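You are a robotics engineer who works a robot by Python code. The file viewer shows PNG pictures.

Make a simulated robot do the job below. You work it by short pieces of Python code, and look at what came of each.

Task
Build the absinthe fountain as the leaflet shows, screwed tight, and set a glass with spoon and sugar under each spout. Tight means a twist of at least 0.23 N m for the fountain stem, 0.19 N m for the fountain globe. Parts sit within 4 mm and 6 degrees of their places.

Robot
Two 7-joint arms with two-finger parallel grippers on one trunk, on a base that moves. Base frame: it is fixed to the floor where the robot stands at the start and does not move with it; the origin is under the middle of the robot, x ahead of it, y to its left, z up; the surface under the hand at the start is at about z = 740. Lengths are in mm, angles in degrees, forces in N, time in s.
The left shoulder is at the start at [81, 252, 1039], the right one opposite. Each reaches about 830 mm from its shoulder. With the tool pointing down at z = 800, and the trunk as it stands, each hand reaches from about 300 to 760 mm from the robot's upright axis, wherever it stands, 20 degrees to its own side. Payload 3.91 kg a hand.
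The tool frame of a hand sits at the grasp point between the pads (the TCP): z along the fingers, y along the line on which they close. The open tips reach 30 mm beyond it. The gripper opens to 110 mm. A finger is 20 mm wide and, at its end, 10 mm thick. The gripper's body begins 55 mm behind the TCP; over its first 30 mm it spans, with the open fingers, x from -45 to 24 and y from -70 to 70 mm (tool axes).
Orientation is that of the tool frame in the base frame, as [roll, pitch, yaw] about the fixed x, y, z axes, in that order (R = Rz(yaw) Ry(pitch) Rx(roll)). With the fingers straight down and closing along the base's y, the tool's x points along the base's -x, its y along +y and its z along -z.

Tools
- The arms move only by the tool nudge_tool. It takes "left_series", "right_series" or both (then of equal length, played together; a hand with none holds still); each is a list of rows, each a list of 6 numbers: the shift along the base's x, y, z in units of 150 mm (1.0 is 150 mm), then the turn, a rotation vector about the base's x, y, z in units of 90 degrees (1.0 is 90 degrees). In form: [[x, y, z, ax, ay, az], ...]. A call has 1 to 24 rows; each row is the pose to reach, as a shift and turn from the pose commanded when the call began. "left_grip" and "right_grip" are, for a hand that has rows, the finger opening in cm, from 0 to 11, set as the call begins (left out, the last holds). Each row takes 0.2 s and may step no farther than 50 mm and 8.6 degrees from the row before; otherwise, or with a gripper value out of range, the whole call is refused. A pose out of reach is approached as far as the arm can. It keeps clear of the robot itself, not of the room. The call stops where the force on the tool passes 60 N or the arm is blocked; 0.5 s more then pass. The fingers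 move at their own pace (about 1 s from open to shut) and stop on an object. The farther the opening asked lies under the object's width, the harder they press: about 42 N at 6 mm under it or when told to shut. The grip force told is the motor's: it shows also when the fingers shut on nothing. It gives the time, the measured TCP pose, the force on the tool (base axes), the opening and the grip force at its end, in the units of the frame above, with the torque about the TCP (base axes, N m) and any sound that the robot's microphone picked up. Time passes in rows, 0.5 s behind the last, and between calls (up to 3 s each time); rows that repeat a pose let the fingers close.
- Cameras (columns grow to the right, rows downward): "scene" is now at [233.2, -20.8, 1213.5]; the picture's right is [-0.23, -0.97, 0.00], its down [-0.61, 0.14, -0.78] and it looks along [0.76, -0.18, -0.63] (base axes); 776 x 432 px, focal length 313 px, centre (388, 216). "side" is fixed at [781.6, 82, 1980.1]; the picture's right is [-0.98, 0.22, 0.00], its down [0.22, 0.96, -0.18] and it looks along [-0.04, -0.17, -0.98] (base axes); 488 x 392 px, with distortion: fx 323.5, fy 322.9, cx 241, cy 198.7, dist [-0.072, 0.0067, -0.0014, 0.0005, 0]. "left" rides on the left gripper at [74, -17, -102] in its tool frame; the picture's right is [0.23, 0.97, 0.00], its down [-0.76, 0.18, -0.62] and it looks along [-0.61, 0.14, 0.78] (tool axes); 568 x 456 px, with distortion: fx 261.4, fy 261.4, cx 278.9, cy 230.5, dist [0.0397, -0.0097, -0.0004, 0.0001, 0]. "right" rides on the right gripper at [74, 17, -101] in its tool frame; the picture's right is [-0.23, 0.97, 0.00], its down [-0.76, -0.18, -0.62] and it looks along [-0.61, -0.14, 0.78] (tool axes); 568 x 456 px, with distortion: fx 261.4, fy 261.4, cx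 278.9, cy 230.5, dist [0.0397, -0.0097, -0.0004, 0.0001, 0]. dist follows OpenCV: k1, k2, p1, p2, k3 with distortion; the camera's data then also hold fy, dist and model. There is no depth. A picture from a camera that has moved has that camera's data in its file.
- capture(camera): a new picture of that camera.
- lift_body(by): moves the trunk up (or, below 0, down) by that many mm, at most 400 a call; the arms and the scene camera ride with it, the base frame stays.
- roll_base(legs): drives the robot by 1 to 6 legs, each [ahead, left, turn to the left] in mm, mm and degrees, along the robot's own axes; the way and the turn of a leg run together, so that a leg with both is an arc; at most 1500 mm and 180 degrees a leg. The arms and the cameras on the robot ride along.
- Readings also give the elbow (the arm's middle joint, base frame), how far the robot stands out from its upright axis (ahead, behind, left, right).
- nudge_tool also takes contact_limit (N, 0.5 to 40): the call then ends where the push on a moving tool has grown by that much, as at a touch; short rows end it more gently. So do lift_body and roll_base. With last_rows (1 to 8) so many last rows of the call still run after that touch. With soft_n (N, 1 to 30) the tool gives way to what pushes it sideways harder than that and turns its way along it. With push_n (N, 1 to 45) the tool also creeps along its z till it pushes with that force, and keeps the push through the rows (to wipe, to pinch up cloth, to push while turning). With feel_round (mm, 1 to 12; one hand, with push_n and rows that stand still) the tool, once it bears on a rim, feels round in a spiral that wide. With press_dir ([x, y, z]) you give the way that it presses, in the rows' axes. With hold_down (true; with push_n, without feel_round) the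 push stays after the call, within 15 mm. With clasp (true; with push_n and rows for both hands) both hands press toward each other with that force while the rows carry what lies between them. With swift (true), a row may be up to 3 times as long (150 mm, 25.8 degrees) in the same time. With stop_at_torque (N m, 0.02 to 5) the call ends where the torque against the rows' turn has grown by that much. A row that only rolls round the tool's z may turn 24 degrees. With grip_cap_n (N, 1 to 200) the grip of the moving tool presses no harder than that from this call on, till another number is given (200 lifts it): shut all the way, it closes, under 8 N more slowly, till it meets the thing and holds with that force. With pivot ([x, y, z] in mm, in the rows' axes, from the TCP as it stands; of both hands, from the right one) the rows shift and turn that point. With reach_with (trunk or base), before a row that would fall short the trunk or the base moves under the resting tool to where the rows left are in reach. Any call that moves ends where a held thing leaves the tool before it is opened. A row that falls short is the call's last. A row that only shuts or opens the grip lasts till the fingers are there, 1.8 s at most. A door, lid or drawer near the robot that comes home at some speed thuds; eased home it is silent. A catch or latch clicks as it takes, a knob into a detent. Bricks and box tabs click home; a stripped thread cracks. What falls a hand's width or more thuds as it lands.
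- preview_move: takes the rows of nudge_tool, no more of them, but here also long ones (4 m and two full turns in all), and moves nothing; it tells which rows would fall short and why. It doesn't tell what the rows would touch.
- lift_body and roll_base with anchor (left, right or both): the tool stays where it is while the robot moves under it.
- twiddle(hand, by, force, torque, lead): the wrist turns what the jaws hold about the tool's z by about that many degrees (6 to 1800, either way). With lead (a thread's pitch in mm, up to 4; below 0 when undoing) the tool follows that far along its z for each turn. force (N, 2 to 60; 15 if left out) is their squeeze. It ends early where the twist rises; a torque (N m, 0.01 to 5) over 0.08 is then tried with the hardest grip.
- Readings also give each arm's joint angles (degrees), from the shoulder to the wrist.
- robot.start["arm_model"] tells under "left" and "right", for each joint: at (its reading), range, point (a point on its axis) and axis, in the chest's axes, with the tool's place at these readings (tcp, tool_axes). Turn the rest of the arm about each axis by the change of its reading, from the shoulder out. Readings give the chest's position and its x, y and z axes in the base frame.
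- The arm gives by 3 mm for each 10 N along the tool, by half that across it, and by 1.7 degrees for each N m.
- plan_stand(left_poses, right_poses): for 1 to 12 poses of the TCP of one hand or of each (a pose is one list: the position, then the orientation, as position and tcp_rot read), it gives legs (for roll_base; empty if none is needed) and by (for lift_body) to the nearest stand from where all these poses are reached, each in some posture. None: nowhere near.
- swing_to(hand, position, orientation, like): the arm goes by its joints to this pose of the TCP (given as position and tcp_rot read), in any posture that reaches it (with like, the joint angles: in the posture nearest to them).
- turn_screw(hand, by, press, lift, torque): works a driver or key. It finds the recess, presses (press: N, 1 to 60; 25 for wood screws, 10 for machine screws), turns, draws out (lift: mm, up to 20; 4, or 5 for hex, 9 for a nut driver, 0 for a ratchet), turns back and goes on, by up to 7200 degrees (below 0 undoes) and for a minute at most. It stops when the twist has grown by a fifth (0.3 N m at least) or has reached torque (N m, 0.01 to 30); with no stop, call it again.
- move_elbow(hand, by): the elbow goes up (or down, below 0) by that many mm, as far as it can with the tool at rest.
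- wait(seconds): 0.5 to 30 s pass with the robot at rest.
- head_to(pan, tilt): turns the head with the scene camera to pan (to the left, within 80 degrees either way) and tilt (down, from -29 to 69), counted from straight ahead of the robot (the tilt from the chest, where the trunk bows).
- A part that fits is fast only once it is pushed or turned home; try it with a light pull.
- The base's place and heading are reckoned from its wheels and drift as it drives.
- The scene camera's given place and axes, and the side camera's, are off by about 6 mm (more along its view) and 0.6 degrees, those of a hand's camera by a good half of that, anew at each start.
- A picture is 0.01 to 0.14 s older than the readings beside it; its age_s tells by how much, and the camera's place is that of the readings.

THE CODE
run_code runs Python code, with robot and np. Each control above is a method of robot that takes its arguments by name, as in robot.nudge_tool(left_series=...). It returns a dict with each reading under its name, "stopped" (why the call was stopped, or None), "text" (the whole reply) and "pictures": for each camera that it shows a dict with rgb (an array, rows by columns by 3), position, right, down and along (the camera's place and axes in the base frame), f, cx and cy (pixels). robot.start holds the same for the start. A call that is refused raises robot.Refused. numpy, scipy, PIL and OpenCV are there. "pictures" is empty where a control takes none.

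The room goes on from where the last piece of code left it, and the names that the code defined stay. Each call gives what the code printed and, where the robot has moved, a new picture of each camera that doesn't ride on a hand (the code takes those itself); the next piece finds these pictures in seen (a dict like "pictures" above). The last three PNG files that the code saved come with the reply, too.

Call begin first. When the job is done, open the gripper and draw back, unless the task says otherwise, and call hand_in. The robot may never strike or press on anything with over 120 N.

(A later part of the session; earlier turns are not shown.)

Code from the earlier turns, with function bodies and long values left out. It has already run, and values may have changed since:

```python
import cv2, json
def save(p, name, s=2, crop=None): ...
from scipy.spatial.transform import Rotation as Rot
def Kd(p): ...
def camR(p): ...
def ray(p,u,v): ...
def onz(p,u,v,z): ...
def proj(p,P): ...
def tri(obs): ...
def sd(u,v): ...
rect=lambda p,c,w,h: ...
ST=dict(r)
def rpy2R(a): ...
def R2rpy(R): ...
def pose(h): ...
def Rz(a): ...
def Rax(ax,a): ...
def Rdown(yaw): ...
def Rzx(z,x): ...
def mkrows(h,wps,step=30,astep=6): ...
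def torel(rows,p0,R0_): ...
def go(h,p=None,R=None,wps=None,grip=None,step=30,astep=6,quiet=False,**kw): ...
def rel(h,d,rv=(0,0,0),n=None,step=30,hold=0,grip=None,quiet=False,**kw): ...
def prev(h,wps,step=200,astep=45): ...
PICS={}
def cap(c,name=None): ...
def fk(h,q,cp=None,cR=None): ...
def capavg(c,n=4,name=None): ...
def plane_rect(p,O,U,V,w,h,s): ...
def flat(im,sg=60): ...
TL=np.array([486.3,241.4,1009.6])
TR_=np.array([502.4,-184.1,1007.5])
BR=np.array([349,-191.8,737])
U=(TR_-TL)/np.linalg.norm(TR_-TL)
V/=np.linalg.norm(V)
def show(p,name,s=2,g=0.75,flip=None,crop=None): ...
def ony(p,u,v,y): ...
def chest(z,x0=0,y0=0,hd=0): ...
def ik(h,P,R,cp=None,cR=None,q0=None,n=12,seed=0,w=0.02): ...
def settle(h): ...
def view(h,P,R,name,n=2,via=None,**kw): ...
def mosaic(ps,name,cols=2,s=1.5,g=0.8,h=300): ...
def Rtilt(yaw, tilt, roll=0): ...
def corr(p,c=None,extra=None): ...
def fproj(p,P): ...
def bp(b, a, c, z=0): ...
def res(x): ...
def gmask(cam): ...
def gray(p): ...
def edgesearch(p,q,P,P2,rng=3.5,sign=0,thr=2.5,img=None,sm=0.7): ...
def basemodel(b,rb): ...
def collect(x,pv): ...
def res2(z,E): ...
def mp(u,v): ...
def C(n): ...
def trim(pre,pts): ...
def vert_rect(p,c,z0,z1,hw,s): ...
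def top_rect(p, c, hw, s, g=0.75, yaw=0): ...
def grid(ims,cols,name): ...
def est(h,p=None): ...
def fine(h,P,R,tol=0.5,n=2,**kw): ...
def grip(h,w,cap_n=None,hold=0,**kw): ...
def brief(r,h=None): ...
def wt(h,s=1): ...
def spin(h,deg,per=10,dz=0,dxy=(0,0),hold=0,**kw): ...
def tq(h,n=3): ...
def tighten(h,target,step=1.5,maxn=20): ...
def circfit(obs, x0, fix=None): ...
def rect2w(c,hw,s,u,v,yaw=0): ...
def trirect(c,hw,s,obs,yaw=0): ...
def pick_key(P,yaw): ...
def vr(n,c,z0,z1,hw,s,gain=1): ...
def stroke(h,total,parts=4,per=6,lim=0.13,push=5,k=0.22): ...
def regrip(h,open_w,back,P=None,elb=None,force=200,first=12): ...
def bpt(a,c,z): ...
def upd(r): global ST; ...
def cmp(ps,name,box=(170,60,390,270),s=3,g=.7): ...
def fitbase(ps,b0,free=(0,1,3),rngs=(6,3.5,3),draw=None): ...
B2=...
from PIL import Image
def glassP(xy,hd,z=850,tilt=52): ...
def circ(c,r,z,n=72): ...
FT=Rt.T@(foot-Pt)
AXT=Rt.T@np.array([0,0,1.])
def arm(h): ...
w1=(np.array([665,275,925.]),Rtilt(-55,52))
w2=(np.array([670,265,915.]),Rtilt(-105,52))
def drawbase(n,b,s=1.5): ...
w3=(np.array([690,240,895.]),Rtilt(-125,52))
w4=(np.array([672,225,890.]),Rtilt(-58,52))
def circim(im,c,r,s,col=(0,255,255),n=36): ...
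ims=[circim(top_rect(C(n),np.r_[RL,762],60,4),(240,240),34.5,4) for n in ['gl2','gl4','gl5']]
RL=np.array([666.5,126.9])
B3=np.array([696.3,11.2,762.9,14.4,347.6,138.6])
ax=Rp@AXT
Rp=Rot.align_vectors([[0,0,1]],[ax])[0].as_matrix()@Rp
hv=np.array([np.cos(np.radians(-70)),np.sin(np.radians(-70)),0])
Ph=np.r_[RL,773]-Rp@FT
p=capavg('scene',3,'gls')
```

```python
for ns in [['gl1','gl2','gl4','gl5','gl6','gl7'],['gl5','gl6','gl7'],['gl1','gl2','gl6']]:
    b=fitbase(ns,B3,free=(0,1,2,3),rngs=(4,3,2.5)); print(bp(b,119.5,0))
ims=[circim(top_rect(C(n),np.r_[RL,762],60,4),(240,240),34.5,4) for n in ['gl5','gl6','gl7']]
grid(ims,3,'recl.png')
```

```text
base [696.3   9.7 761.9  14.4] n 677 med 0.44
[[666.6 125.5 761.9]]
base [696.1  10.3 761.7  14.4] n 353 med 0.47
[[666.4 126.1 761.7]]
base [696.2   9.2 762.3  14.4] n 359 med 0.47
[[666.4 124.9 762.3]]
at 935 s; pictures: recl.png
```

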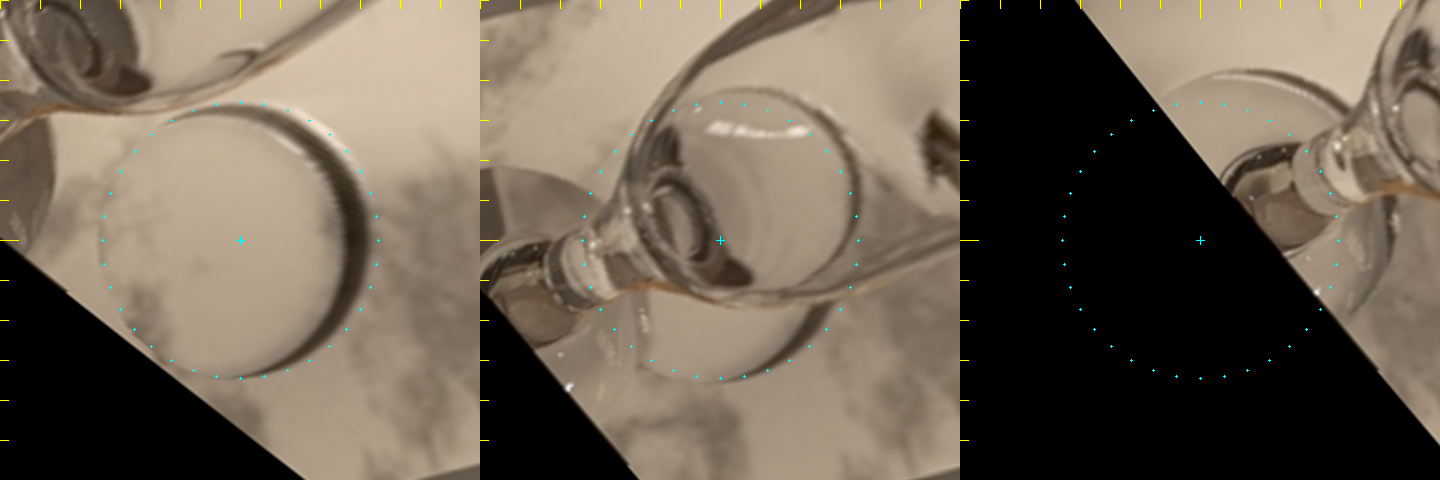

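```python
r0=wt('left',1); f0=np.array(r0['left_mean force'])
r=rel('left',[0,0,-20],n=20,contact_limit=3)
print(r['stopped'])
r1=wt('left',1); print('dF',np.array(r1['left_mean force'])-f0); print(est('left')[0])
p=capavg('left',2,'gl8'); show(p,'gl8.png')
p=capavg('scene',3,'gls'); show(p,'gls.png',s=5,crop=(300,200,520,380))
```

```text
left p [663.6 132.4 890.1] rot [179.7  52.  109.9] F [ 0.7 -0.2 -1.8] T [0.  0.1 0. ] w 70.2 gf 12.5 q [  99.   50. -112.  101.  122.  -16.  -54.] el [ 434.  480. 1152.]
left p [664.1 134.1 874.6] rot [179.7  52.2 109.7] F [0.1 0.5 0.2] T [-0. -0. -0.] w 70.2 gf 12.9 q [  95.   50. -110.   99.  123.  -16.  -56.] el [ 433.  474. 1143.] [130.0, -260.0]
STOPPED stopped in row 19 (left hand): the force on the tool changed by as much as was asked; the commanded pose now lies on the row's line, as far along as the tool got
  >> ["stopped in row 19 (left hand): the force on the tool changed by as much as was asked; the commanded pose now lies on the row's line, as far along as the tool got"]
stopped in row 19 (left hand): the force on the tool changed by as much as was asked; the commanded pose now lies on the row's line, as far along as the tool got
left p [664.1 134.1 874.6] rot [179.7  52.2 109.7] F [-0.5  0.7 -0.1] T [-0. -0. -0.] w 70.2 gf 12.2 q [  95.   50. -110.   99.  123.  -16.  -56.] el [ 433.  474. 1143.]
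dF [-0.2  0.6  1.9]
[663.7 133.9 874.7]
at 942 s; pictures: scene, side, gl8.png, gls.png
```

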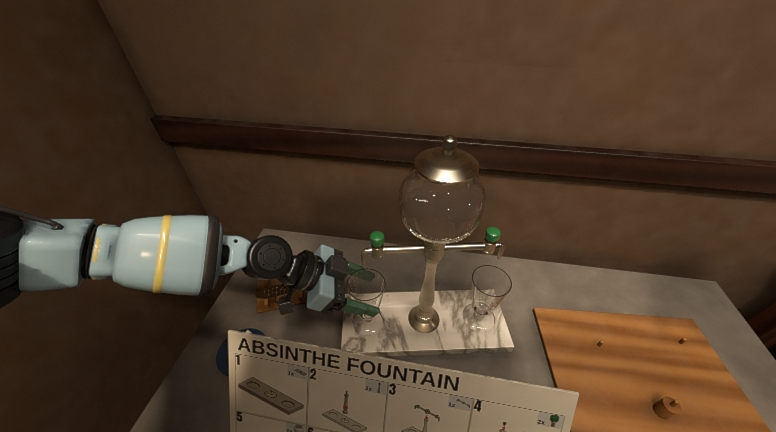

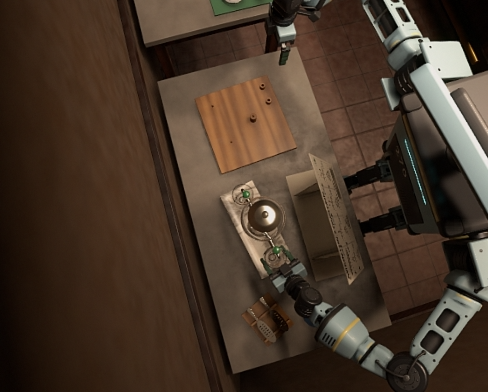

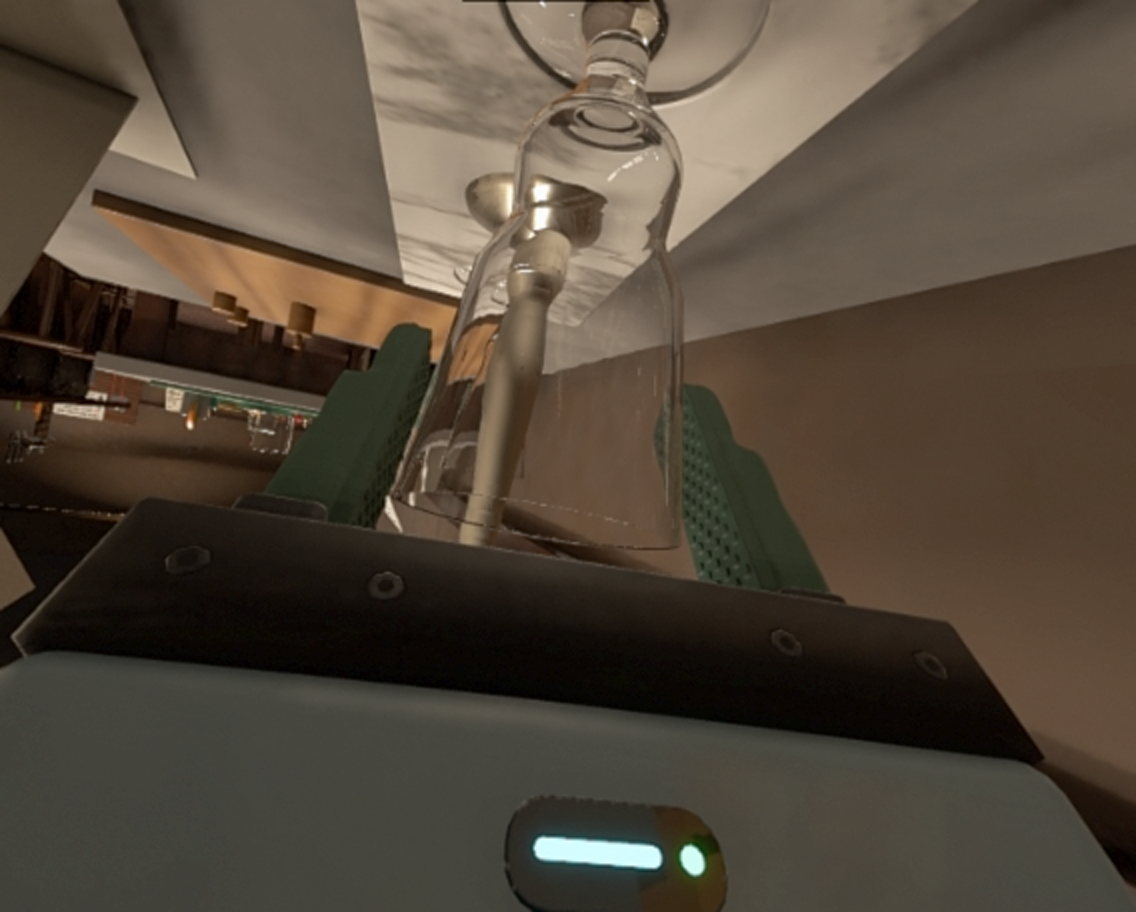

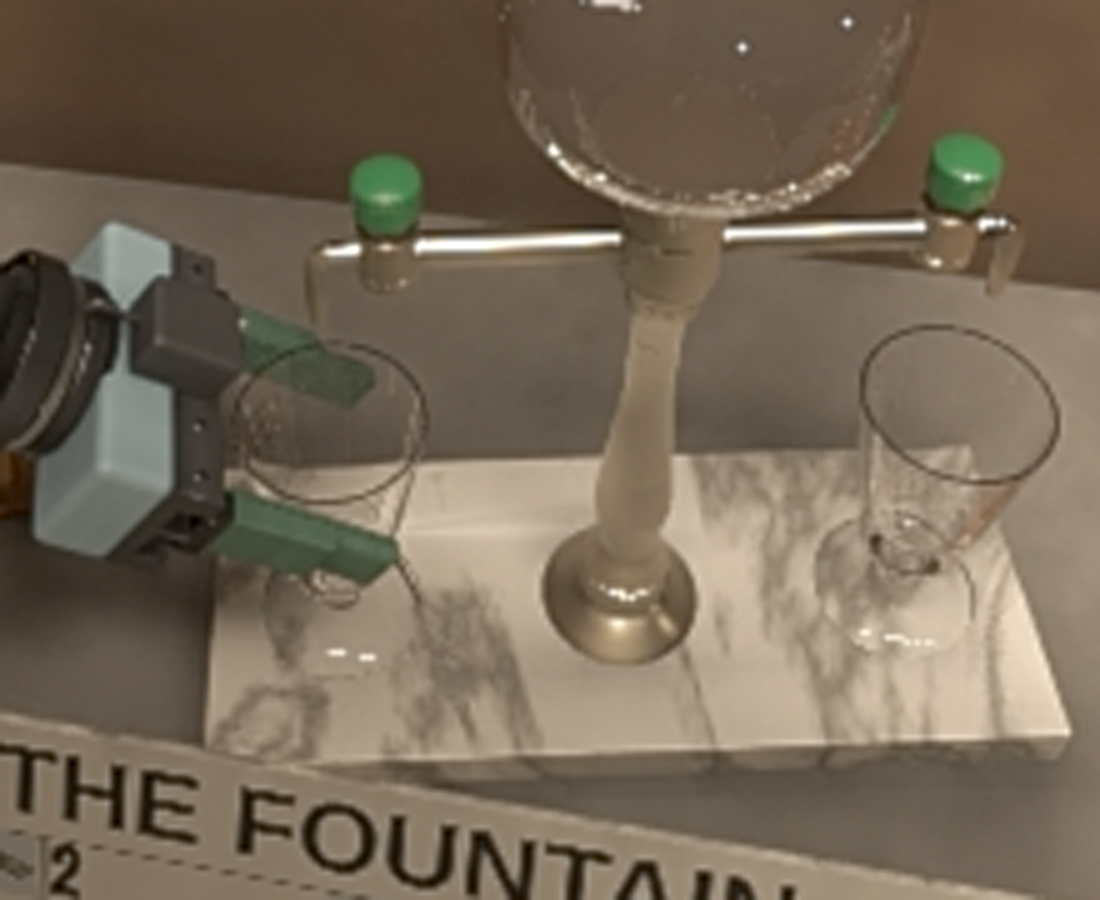

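```python
grip('left',80); grip('left',104); capavg('left',2,'gl9')
r=rel('left',-100*hv,step=15)
wt('left',.5); capavg('left',3,'gl10')
p=view('left',np.array([690,245,905.]),Rtilt(-125,50),'gl11',n=3)
p=view('left',np.array([640,235,990.]),Rtilt(-80,20),'gl12',n=3)
grid([vr('gl9',RL,745,965,60,3),vr('gl10',RL,745,965,60,3),vr('gl11',RL,745,965,60,3)],3,'glv.png')
show(p,'gl12.png')
grid([circim(top_rect(C('gl12'),np.r_[RL,891.5],60,4),(240,240),36.3,4),circim(top_rect(C('gl12'),np.r_[RL,762],60,4),(240,240),34.5,4),circim(top_rect(C('gl10'),np.r_[RL,762],60,4),(240,240),34.5,4)],3,'glr.png')
```

```text
left p [664.1 133.9 874.7] rot [179.6  52.  109.8] F [ 0.2 -0.9  0.7] T [0. 0. 0.] w 80.2 gf 0.2 q [  95.   50. -110.   99.  123.  -16.  -56.] el [ 433.  474. 1143.] [130.0, -260.0]
left p [664.1 134.  874.6] rot [179.7  52.2 109.8] F [0.1 0.4 0. ] T [ 0. -0.  0.] w 104.1 gf 0.0 q [  95.   50. -110.   99.  123.  -16.  -56.] el [ 433.  474. 1143.] [130.0, -260.0]
left p [629.8 226.1 874.9] rot [179.6  52.2 109.7] F [-0.3 -0.6  0.2] T [0. 0. 0.] w 104.1 gf 0.1 q [  88.   65. -100.  102.  130.  -26.  -72.] el [ 359.  530. 1137.] [110.0, -270.0]
left p [629.9 226.  874.5] rot [179.7  52.1 109.8] F [0.5 0.  0.4] T [ 0.  0. -0.] w 104.1 gf 0.0 q [  88.   65. -100.  102.  130.  -26.  -72.] el [ 359.  530. 1137.]
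left p [690.1 245.4 905. ] rot [-179.9   50.2   54.9] F [ 0.5 -0.4  0.3] T [ 0.  0. -0.] w 104.1 gf 0.1 q [  92.   35.  -92.   48.  133.  -94. -117.] el [ 484.  405. 1122.] [60.0, -300.0]
left p [639.8 236.4 989.2] rot [179.8  20.4 100.1] F [ 0.2  0.8 -0.4] T [ 0.  0. -0.] w 104.1 gf 0.0 q [ 116.   58. -106.  107.  102.  -63.  -35.] el [ 402.  509. 1218.] [130.0, -210.0]
at 950 s; pictures: scene, side, glv.png, gl12.png, glr.png
```

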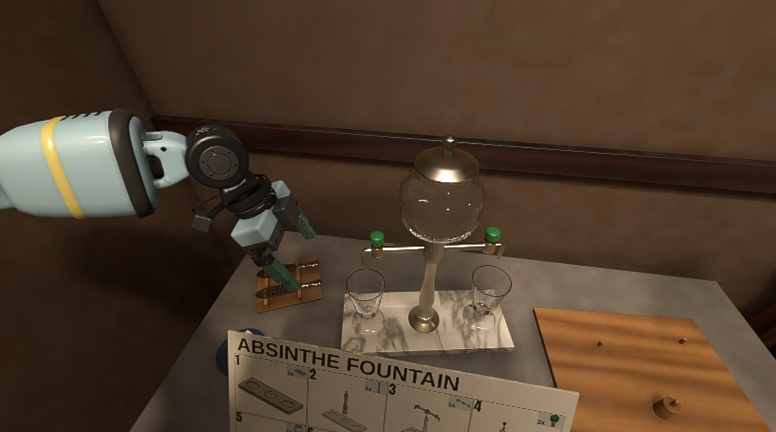

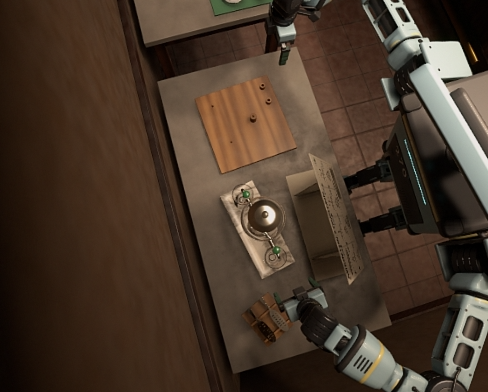

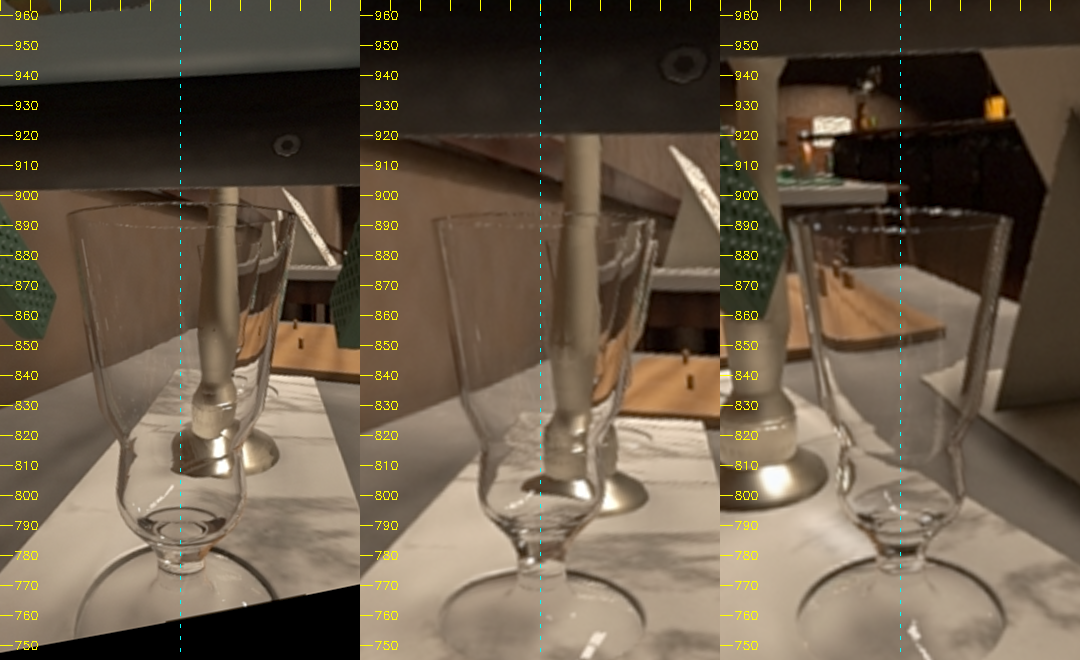

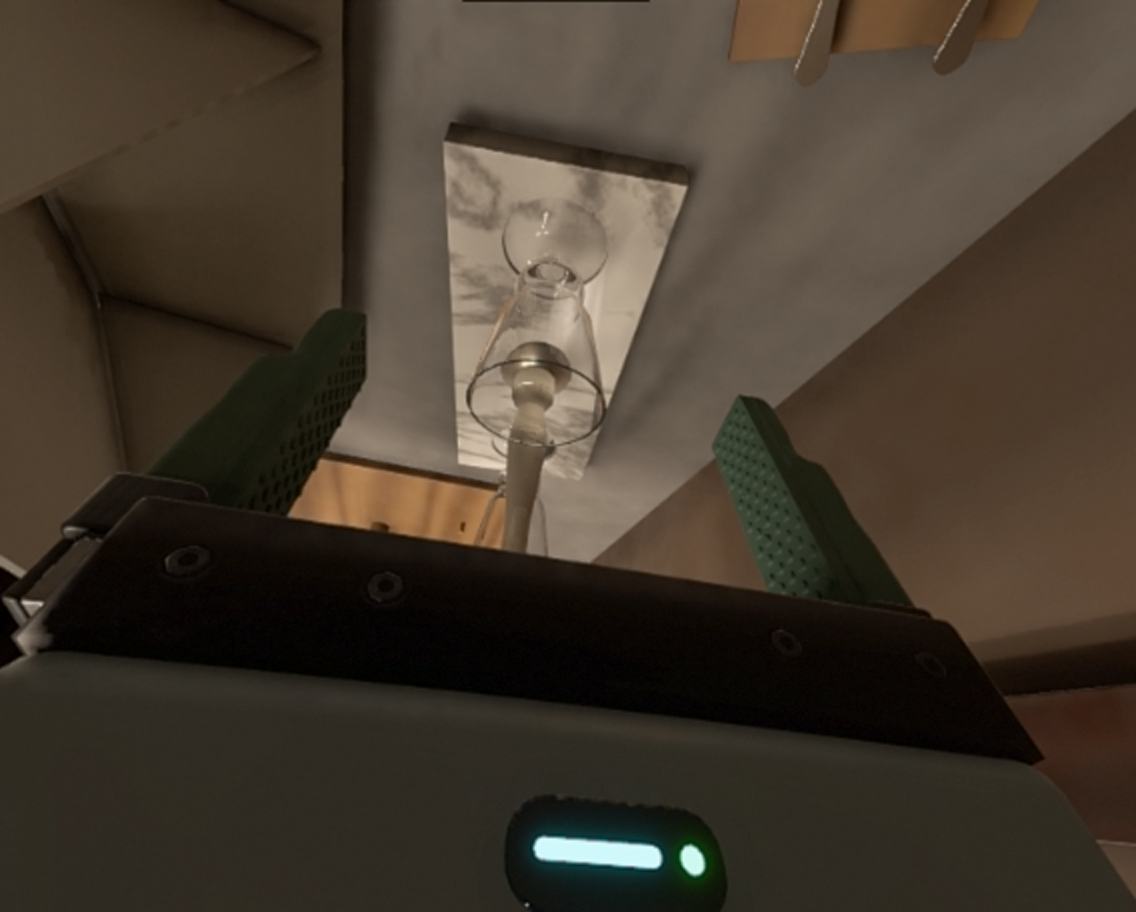

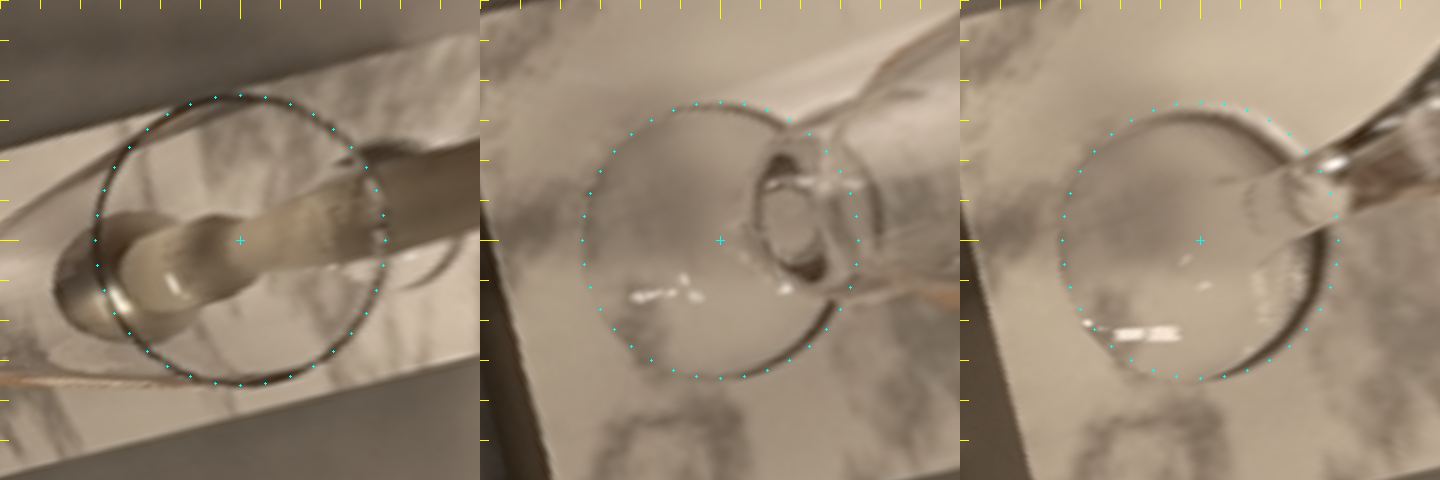

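```python
import os
print(list(PICS.keys())); print(os.getcwd(), sorted(os.listdir('.')))
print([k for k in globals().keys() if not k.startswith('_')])
```

```text
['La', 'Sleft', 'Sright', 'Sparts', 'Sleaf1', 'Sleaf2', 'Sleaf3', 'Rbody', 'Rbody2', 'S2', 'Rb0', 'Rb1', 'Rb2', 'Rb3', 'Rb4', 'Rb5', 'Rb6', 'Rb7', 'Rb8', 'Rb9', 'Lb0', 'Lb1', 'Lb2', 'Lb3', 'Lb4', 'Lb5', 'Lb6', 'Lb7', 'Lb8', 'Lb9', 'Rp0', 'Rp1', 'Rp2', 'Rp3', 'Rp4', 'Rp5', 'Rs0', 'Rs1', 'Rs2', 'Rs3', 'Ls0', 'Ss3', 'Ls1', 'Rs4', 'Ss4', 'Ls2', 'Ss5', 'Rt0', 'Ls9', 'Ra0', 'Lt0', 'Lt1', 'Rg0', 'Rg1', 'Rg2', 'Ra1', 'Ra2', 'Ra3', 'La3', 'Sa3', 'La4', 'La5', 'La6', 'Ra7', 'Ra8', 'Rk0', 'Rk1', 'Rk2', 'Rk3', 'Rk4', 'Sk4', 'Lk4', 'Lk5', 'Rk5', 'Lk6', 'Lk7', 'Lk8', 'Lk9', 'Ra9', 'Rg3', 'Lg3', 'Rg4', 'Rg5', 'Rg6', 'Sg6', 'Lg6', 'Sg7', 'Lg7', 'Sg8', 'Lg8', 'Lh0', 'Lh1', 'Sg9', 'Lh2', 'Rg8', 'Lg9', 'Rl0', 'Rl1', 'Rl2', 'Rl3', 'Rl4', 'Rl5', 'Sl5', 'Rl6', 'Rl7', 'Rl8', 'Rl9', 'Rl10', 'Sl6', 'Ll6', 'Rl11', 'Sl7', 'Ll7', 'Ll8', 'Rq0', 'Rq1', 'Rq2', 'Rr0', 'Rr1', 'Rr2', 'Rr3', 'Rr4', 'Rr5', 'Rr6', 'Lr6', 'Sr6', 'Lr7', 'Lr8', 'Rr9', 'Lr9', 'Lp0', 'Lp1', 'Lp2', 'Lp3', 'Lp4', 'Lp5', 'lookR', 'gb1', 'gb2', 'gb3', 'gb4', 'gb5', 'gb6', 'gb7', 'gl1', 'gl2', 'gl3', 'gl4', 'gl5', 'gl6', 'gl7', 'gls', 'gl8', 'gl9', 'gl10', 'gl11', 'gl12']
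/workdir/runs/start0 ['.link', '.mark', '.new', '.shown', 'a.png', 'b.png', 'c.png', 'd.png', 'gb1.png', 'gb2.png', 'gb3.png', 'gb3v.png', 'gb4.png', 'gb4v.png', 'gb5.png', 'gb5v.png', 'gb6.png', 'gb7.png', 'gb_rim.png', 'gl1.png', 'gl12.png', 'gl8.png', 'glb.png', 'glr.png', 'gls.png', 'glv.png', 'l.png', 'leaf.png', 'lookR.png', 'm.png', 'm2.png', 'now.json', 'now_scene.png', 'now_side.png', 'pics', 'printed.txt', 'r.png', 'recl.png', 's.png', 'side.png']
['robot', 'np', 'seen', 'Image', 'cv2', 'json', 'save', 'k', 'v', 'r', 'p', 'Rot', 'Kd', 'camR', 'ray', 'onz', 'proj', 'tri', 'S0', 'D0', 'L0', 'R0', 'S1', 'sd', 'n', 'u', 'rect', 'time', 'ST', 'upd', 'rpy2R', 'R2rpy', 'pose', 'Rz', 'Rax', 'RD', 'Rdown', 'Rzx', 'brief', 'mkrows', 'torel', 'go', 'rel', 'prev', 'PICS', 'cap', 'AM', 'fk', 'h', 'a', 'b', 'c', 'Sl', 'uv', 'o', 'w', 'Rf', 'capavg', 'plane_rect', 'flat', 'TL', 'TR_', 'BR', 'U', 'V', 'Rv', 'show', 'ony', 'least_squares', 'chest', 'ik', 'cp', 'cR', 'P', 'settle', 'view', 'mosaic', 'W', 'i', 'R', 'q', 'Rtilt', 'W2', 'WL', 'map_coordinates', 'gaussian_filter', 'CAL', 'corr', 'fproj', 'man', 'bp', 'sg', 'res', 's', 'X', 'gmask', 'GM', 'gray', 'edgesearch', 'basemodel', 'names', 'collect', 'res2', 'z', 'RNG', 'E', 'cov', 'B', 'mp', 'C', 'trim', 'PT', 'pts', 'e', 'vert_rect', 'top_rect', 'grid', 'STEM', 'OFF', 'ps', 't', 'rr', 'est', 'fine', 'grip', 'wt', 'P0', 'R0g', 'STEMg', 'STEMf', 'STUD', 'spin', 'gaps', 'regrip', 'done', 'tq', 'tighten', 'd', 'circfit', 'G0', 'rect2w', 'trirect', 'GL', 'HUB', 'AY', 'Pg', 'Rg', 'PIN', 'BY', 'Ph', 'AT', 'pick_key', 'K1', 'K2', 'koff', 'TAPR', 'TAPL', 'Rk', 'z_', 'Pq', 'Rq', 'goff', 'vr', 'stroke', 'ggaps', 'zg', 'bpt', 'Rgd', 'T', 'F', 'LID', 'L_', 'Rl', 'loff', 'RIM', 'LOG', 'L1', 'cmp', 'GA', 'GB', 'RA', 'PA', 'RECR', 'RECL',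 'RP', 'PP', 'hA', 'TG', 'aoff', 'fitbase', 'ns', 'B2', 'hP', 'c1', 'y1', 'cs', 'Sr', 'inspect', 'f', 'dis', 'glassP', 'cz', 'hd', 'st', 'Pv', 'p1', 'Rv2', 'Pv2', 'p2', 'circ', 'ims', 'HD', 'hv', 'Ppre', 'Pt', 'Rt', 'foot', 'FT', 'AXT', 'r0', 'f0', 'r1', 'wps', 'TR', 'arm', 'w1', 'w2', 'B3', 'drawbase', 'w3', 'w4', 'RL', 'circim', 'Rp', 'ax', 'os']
at 950 s; pictures: none, as the robot has not moved
```

```python
for n in ['La','Sleaf1','Sleaf2','Sleaf3','Lp4','Lp5']:
    p=PICS[n]; print(n,p['position'],p['along']*100,p['rgb'].shape)
print(TL,TR_,BR,U,V)
ims=[cv2.resize(PICS[n]['rgb'].astype(np.uint8),(776,432)) for n in ['La','Sleaf1','Sleaf2','Sleaf3']]
grid(ims,2,'a.png')
Image.open('leaf.png').save('leaf2.png')
```

```text
La [ 495.6  196.1 1197.3] [ 60.6  14.1 -78.3] (456, 568, 3)
Sleaf1 [282.2 -31.9 977.9] [ 51.8 -24.2 -82. ] (432, 776, 3)
Sleaf2 [291.8  11.  982. ] [ 60.9   8.5 -78.8] (432, 776, 3)
Sleaf3 [274.1  34.9 971.7] [ 43.3  25.1 -86.6] (432, 776, 3)
Lp4 [ 671.3  398.7 1001.8] [-57.  -24.4 -78.5] (456, 568, 3)
Lp5 [ 612.8  494.7 1051.4] [-18.4 -90.9 -37.4] (456, 568, 3)
[ 486.3  241.4 1009.6] [ 502.4 -184.1 1007.5] [ 349.  -191.8  737. ] [ 0. -1. -0.] [-0.5 -0.  -0.9]
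at 950 s; pictures: a.png, leaf2.png
```

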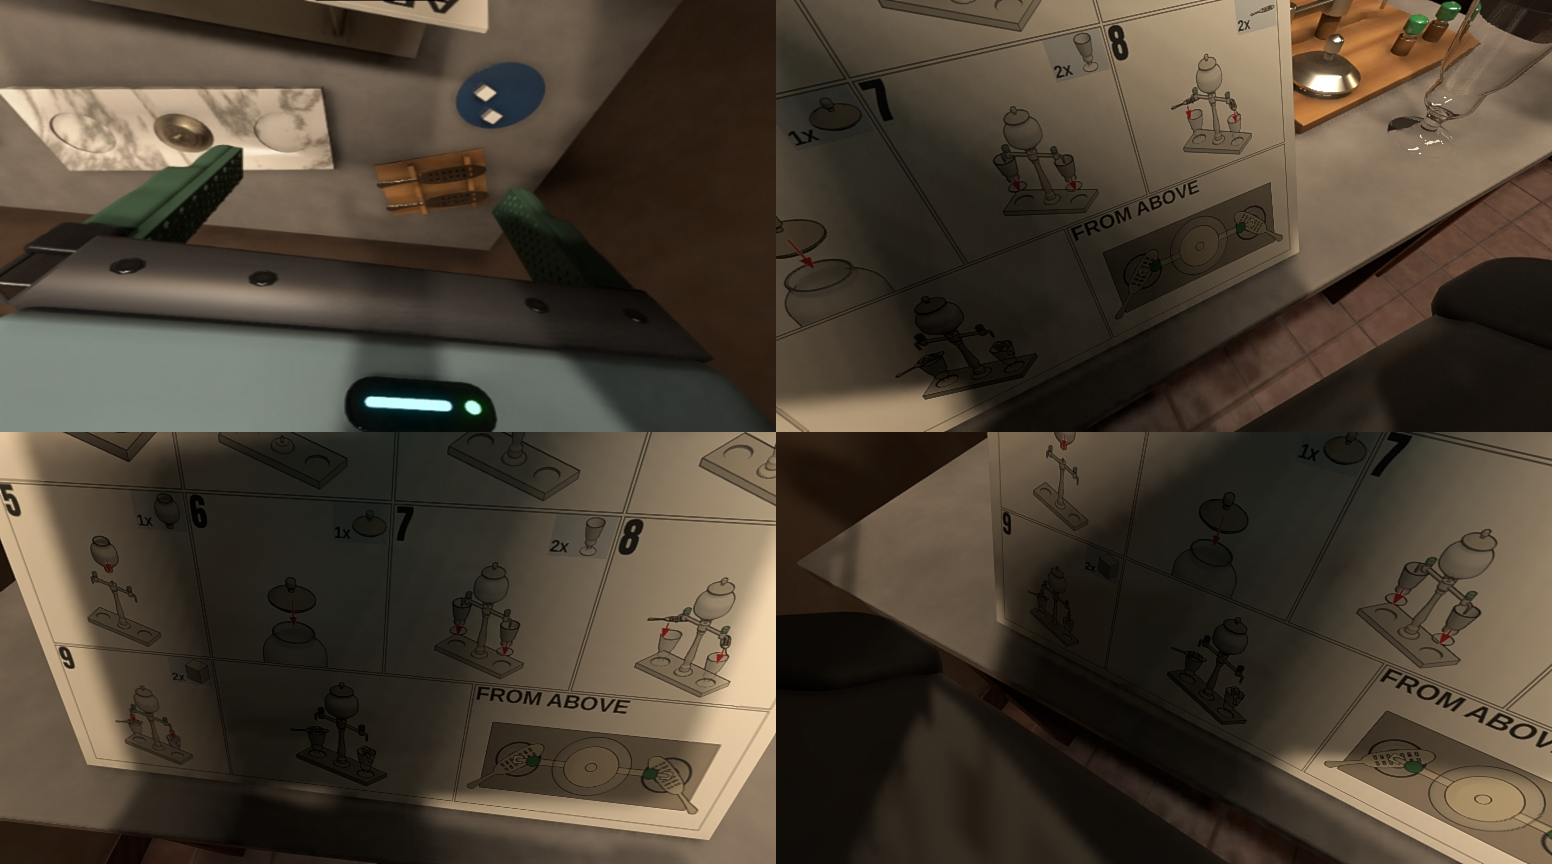

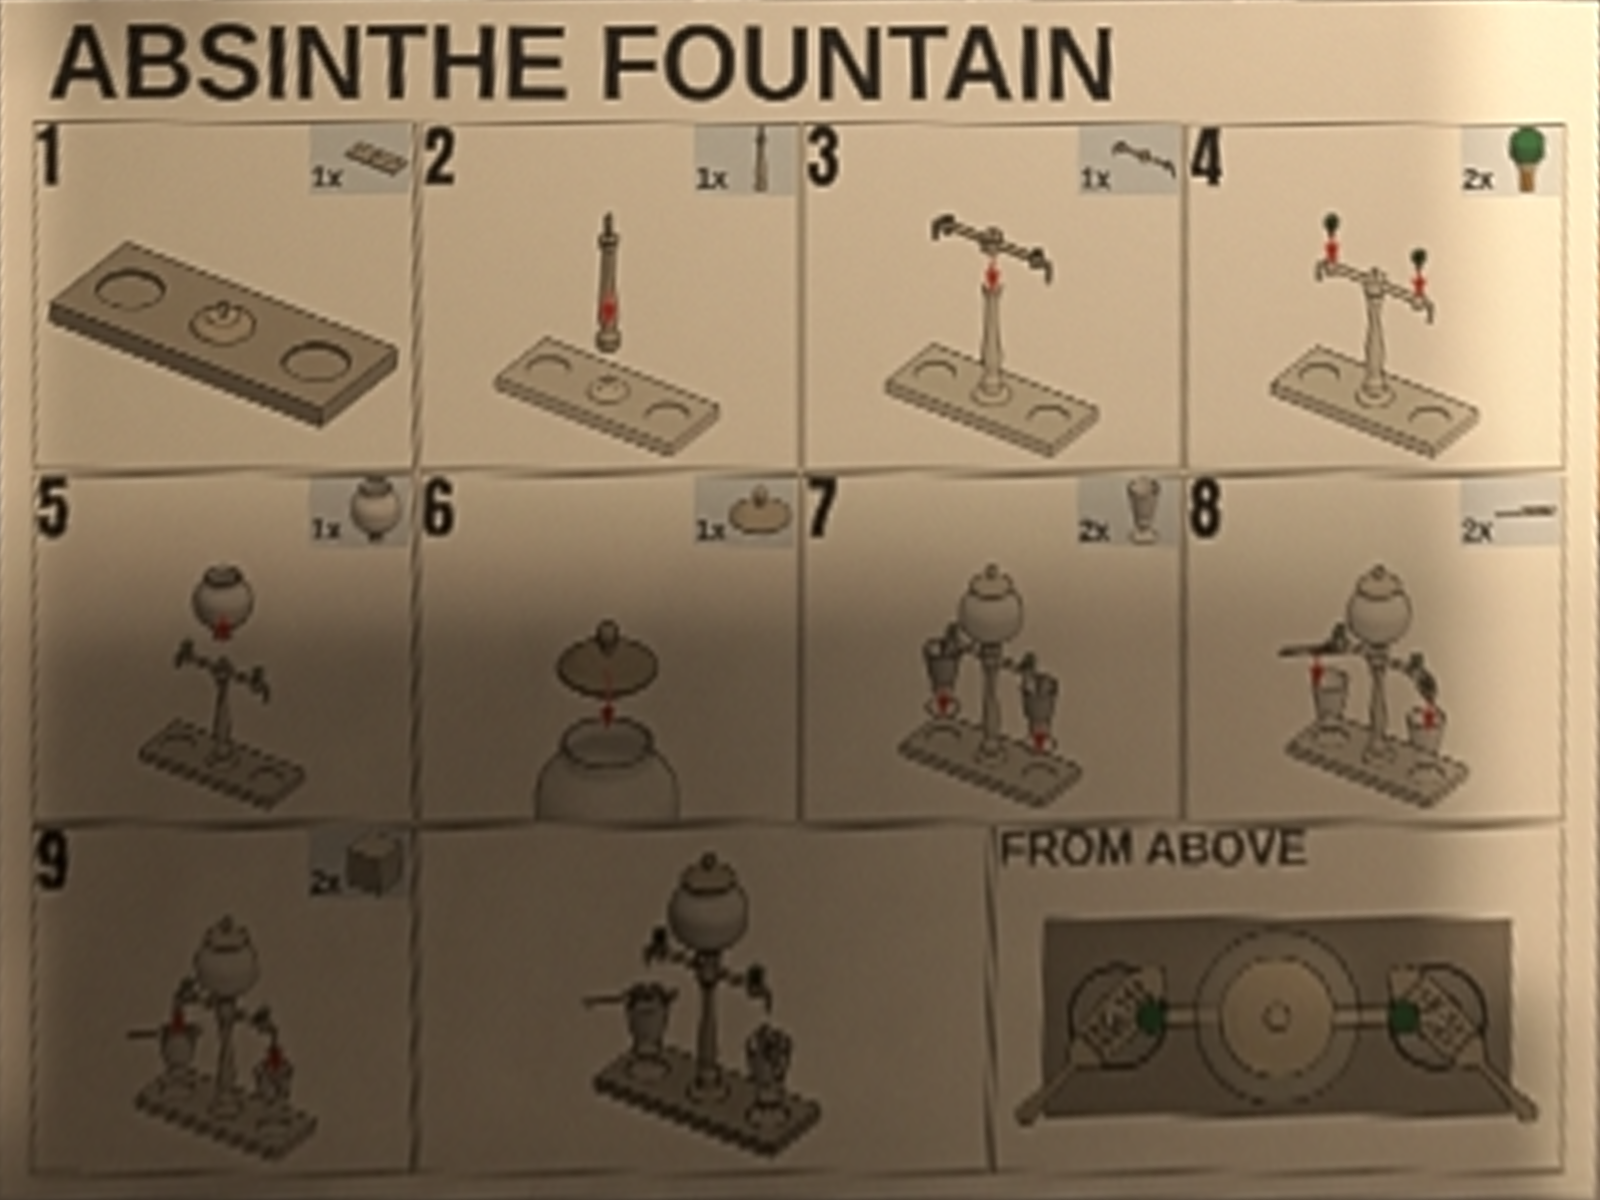

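```python
def rectpanel(n,quad,s=3.4):
    src=np.float32(quad); dst=np.float32([[-174,-69.5],[174,-69.5],[174,69.5],[-174,69.5]])*s+[215*s,100*s]
    H=cv2.getPerspectiveTransform(src,dst.astype(np.float32))
    im=cv2.warpPerspective(PICS[n]['rgb'].astype(np.float32),H,(int(430*s),int(200*s)),flags=cv2.INTER_CUBIC)
    im=np.clip(im/np.percentile(im,97),0,1)**.7*255
    im=im.astype(np.uint8).copy()
    for sg in (-1,1):
        c=np.array([215+sg*119.5,100])*s; d=np.array([sg*.7071,.7071])
        for t in (-48.2,0,104.8):
            cv2.drawMarker(im,tuple(int(v) for v in c+d*t*s),(0,255,255),cv2.MARKER_CROSS,9,1)
    return im
a=rectpanel('Sleaf2',[[492,722-432],[720,744-432],[690,813-432],[485,790-432]])
b=rectpanel('Sleaf1',[[1103-776,252],[1270-776,182],[1277-776,243],[1128-776,308]])
grid([a,b],1,'a.png')
```

```text
at 950 s; pictures: a.png
```

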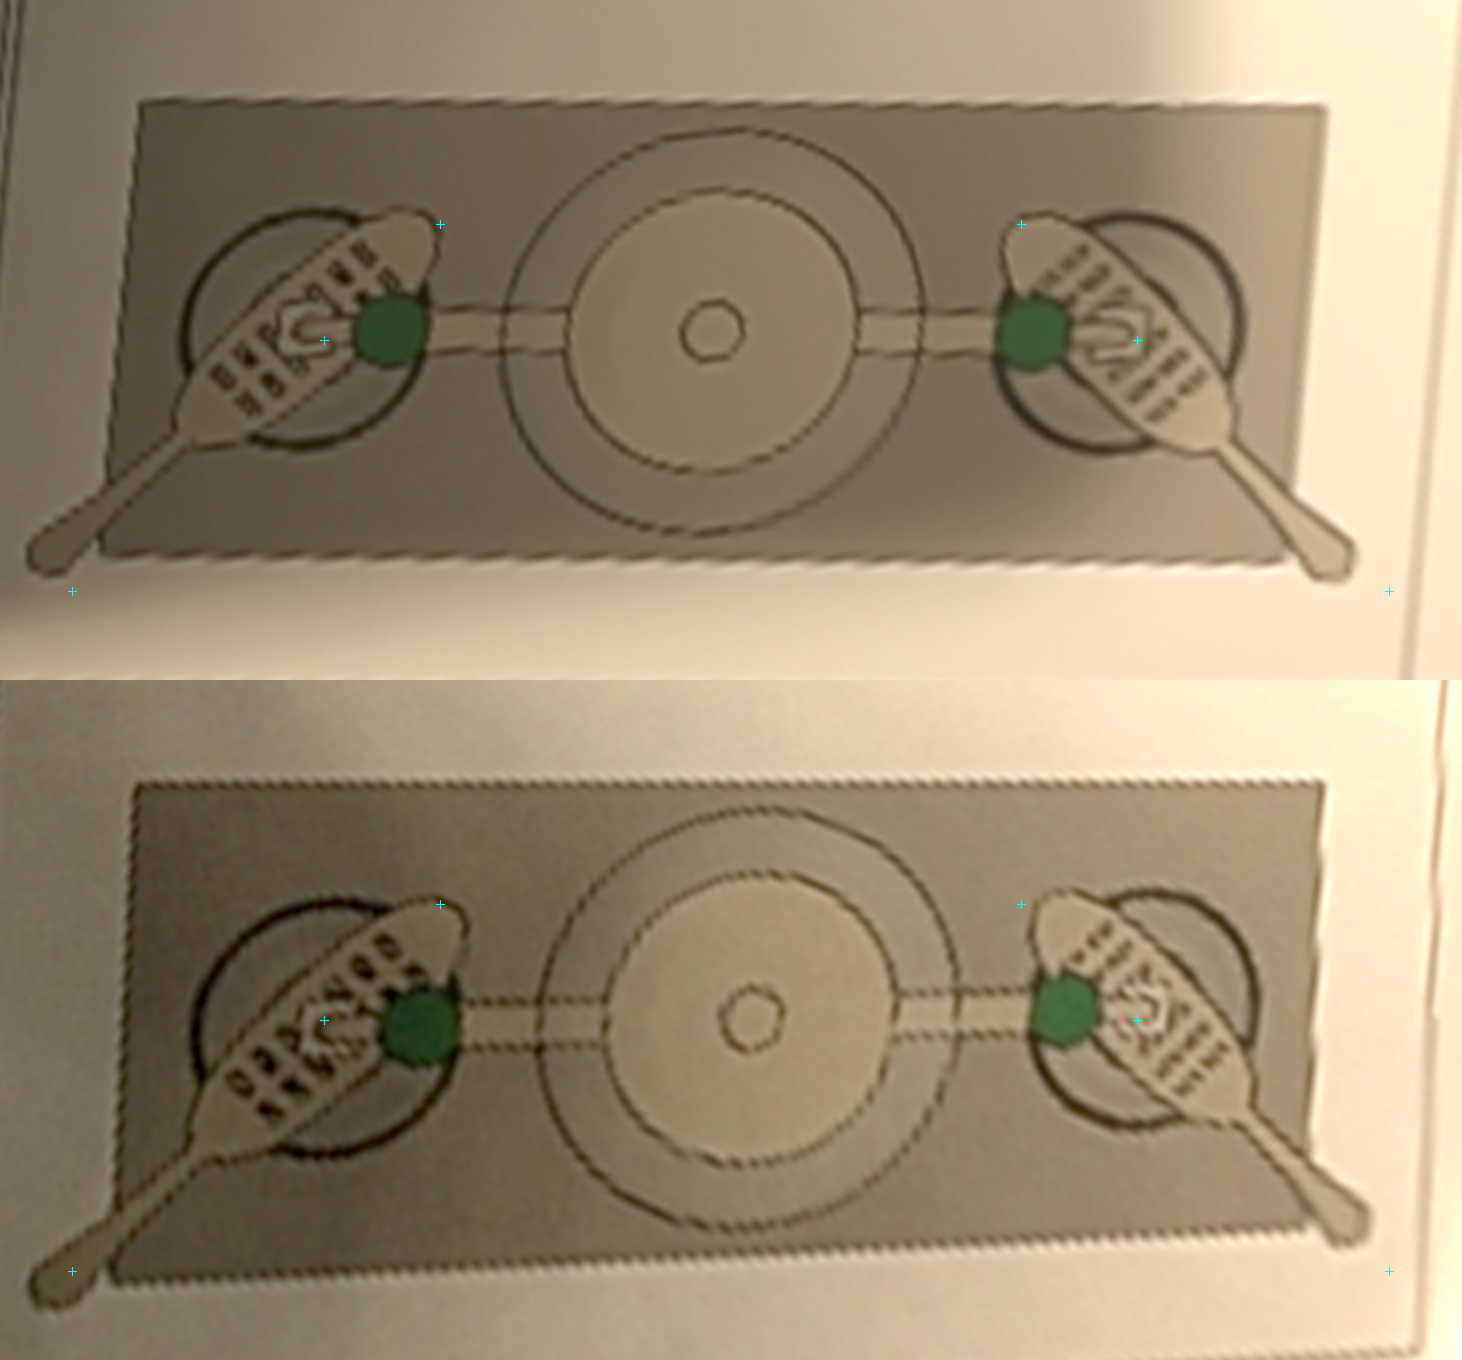

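```python
def requad(quad,seenq,s=3.4):
    src=np.float32(quad); dst=(np.float32([[-174,-69.5],[174,-69.5],[174,69.5],[-174,69.5]])*s+[215*s,100*s]).astype(np.float32)
    Hi=cv2.getPerspectiveTransform(dst,src)
    return cv2.perspectiveTransform(np.float32([seenq]),Hi)[0]
qa=requad([[492,290],[720,312],[690,381],[485,358]],[[141,100],[1326,105],[1282,564],[98,554]])
qb=requad([[327,252],[494,182],[501,243],[352,308]],[[137,785-680],[1326,784-680],[1304,1227-680],[111,1283-680]])
grid([rectpanel('Sleaf2',qa),rectpanel('Sleaf1',qb)],1,'a.png')
```

```text
at 950 s; pictures: a.png
```

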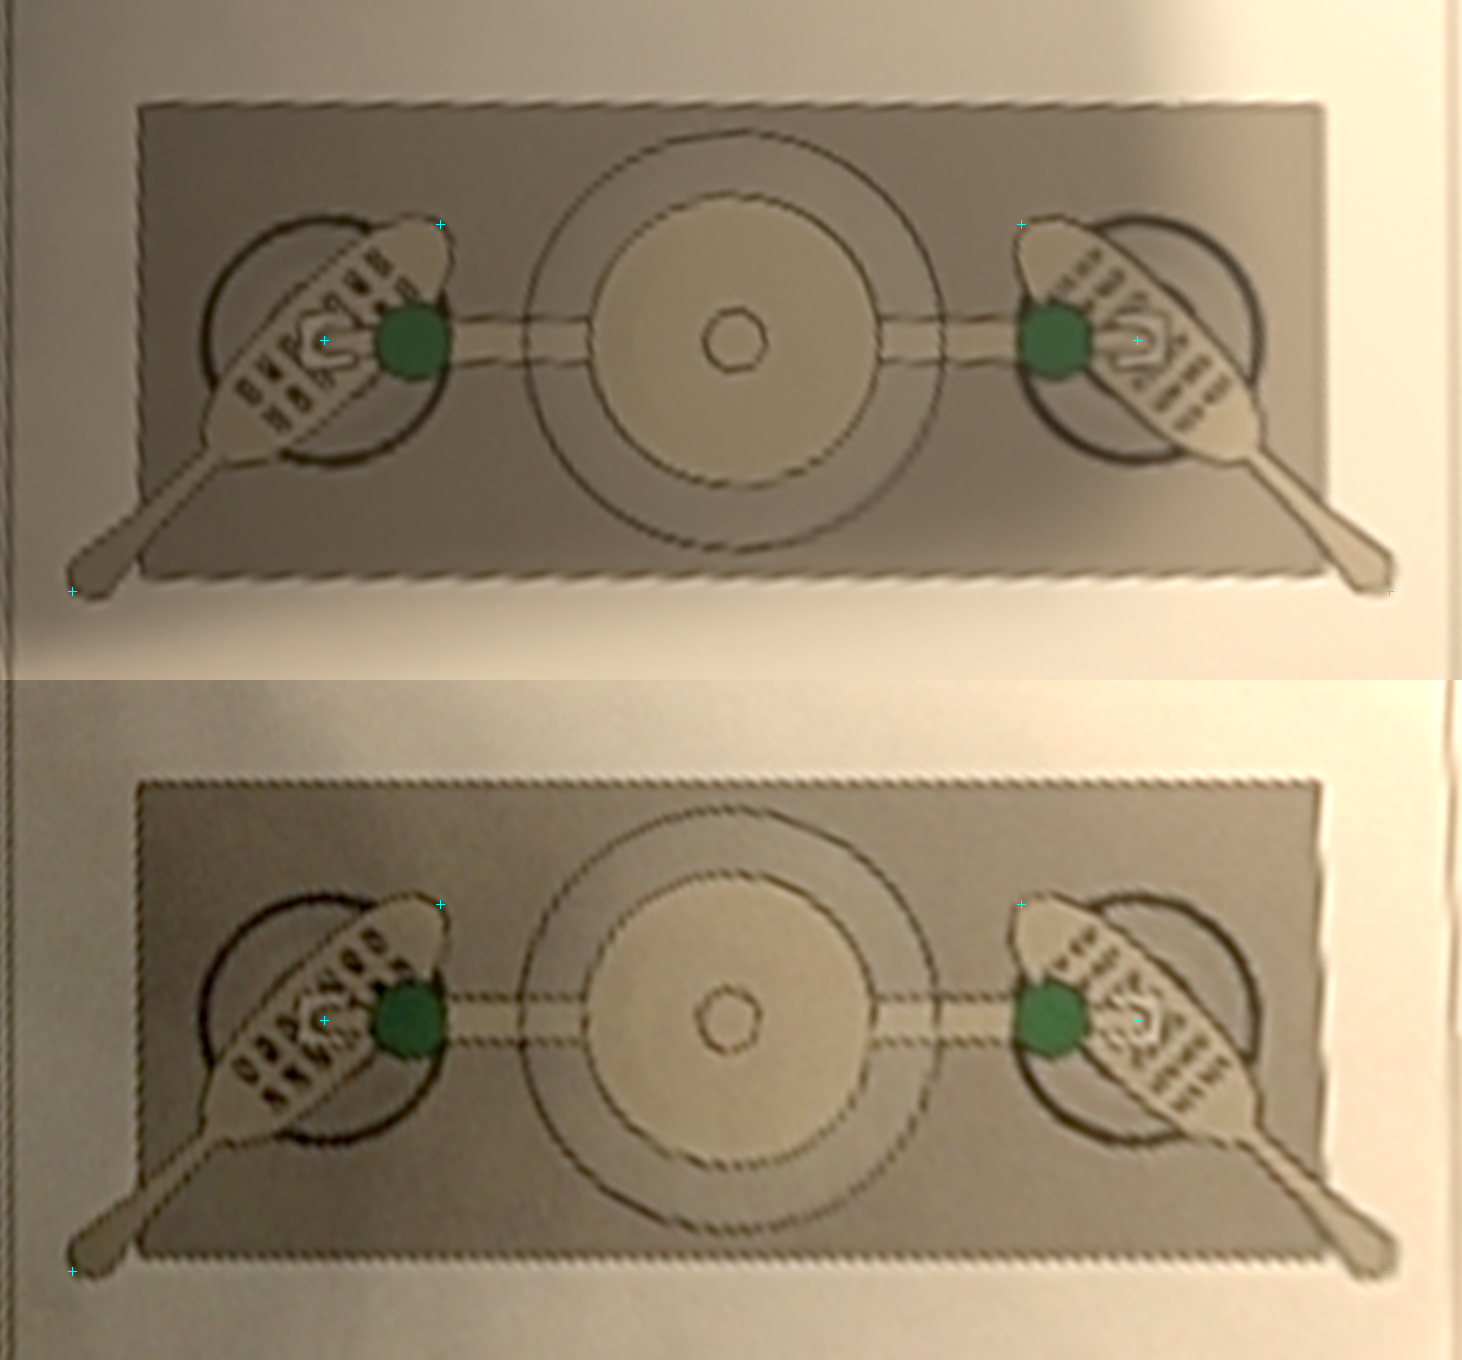

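```python
def dirv(a): return np.array([np.cos(np.radians(a)),np.sin(np.radians(a)),0.])
GL_=np.array([666.4,127.0,891.5])
print(ST['chest position'])
for nm,P,R in [('S1',np.array([725,295,787.]),Rdown(116.6)),('S2',np.array([779,322,787.]),Rdown(116.6)),('S1hi',np.array([725,295,900.]),Rdown(116.6)),('place',GL_+67*dirv(149.4)+[0,0,26],Rdown(-30.6))]:
    o=ik('left',P,R,q0=ST['left_joint angles'],n=10)
    print(nm,[(round(m),q.round(),e.round()) for m,q,e in o[:2]])
prev('left',[((700,320,950),Rdown(-20)),((720,320,900),Rdown(50)),((725,295,880),Rdown(116.6)),((725,295,787),Rdown(116.6)),((779,322,850),Rdown(116.6)),((779,322,787),Rdown(116.6))],step=100,astep=20)
```

```text
[187.1, -12.4, 1211.5]
S1 [(49, array([ 89.,  37., -97.,  66., -97.,  66., -32.]), array([ 471.,  415., 1104.])), (46, array([  86.,   37.,  -91.,   66., -101.,   69.,  -32.]), array([ 466.,  416., 1093.]))]
S2 [(37, array([ 82.,  25., -73.,  39.,  71., -74., 129.]), array([ 487.,  358., 1070.])), (37, array([ 80.,  25., -66.,  39.,  65., -76., 128.]), array([ 484.,  355., 1063.]))]
S1hi [(38, array([100.,  43., -95.,  78., -94.,  77., -28.]), array([ 464.,  445., 1159.])), (36, array([ 98.,  43., -92.,  78., -96.,  79., -28.]), array([ 463.,  446., 1153.]))]
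place [(35, array([102.,  40., -98., 109.,  81., -80.,  39.]), array([ 475.,  433., 1167.])), (35, array([102.,  40., -98., 109.,  81., -80.,  39.]), array([ 475.,  433., 1167.]))]
left hand would fall short: row 12, 13, 14, 15 (row 12: joint 7 at its end (1 is at the shoulder); short by 1.0 mm and 42.0 degrees; another posture of the arm reaches the last pose; with reach_with the robot looks for a place from which the rows are in reach)
at 950 s; pictures: scene, side
```

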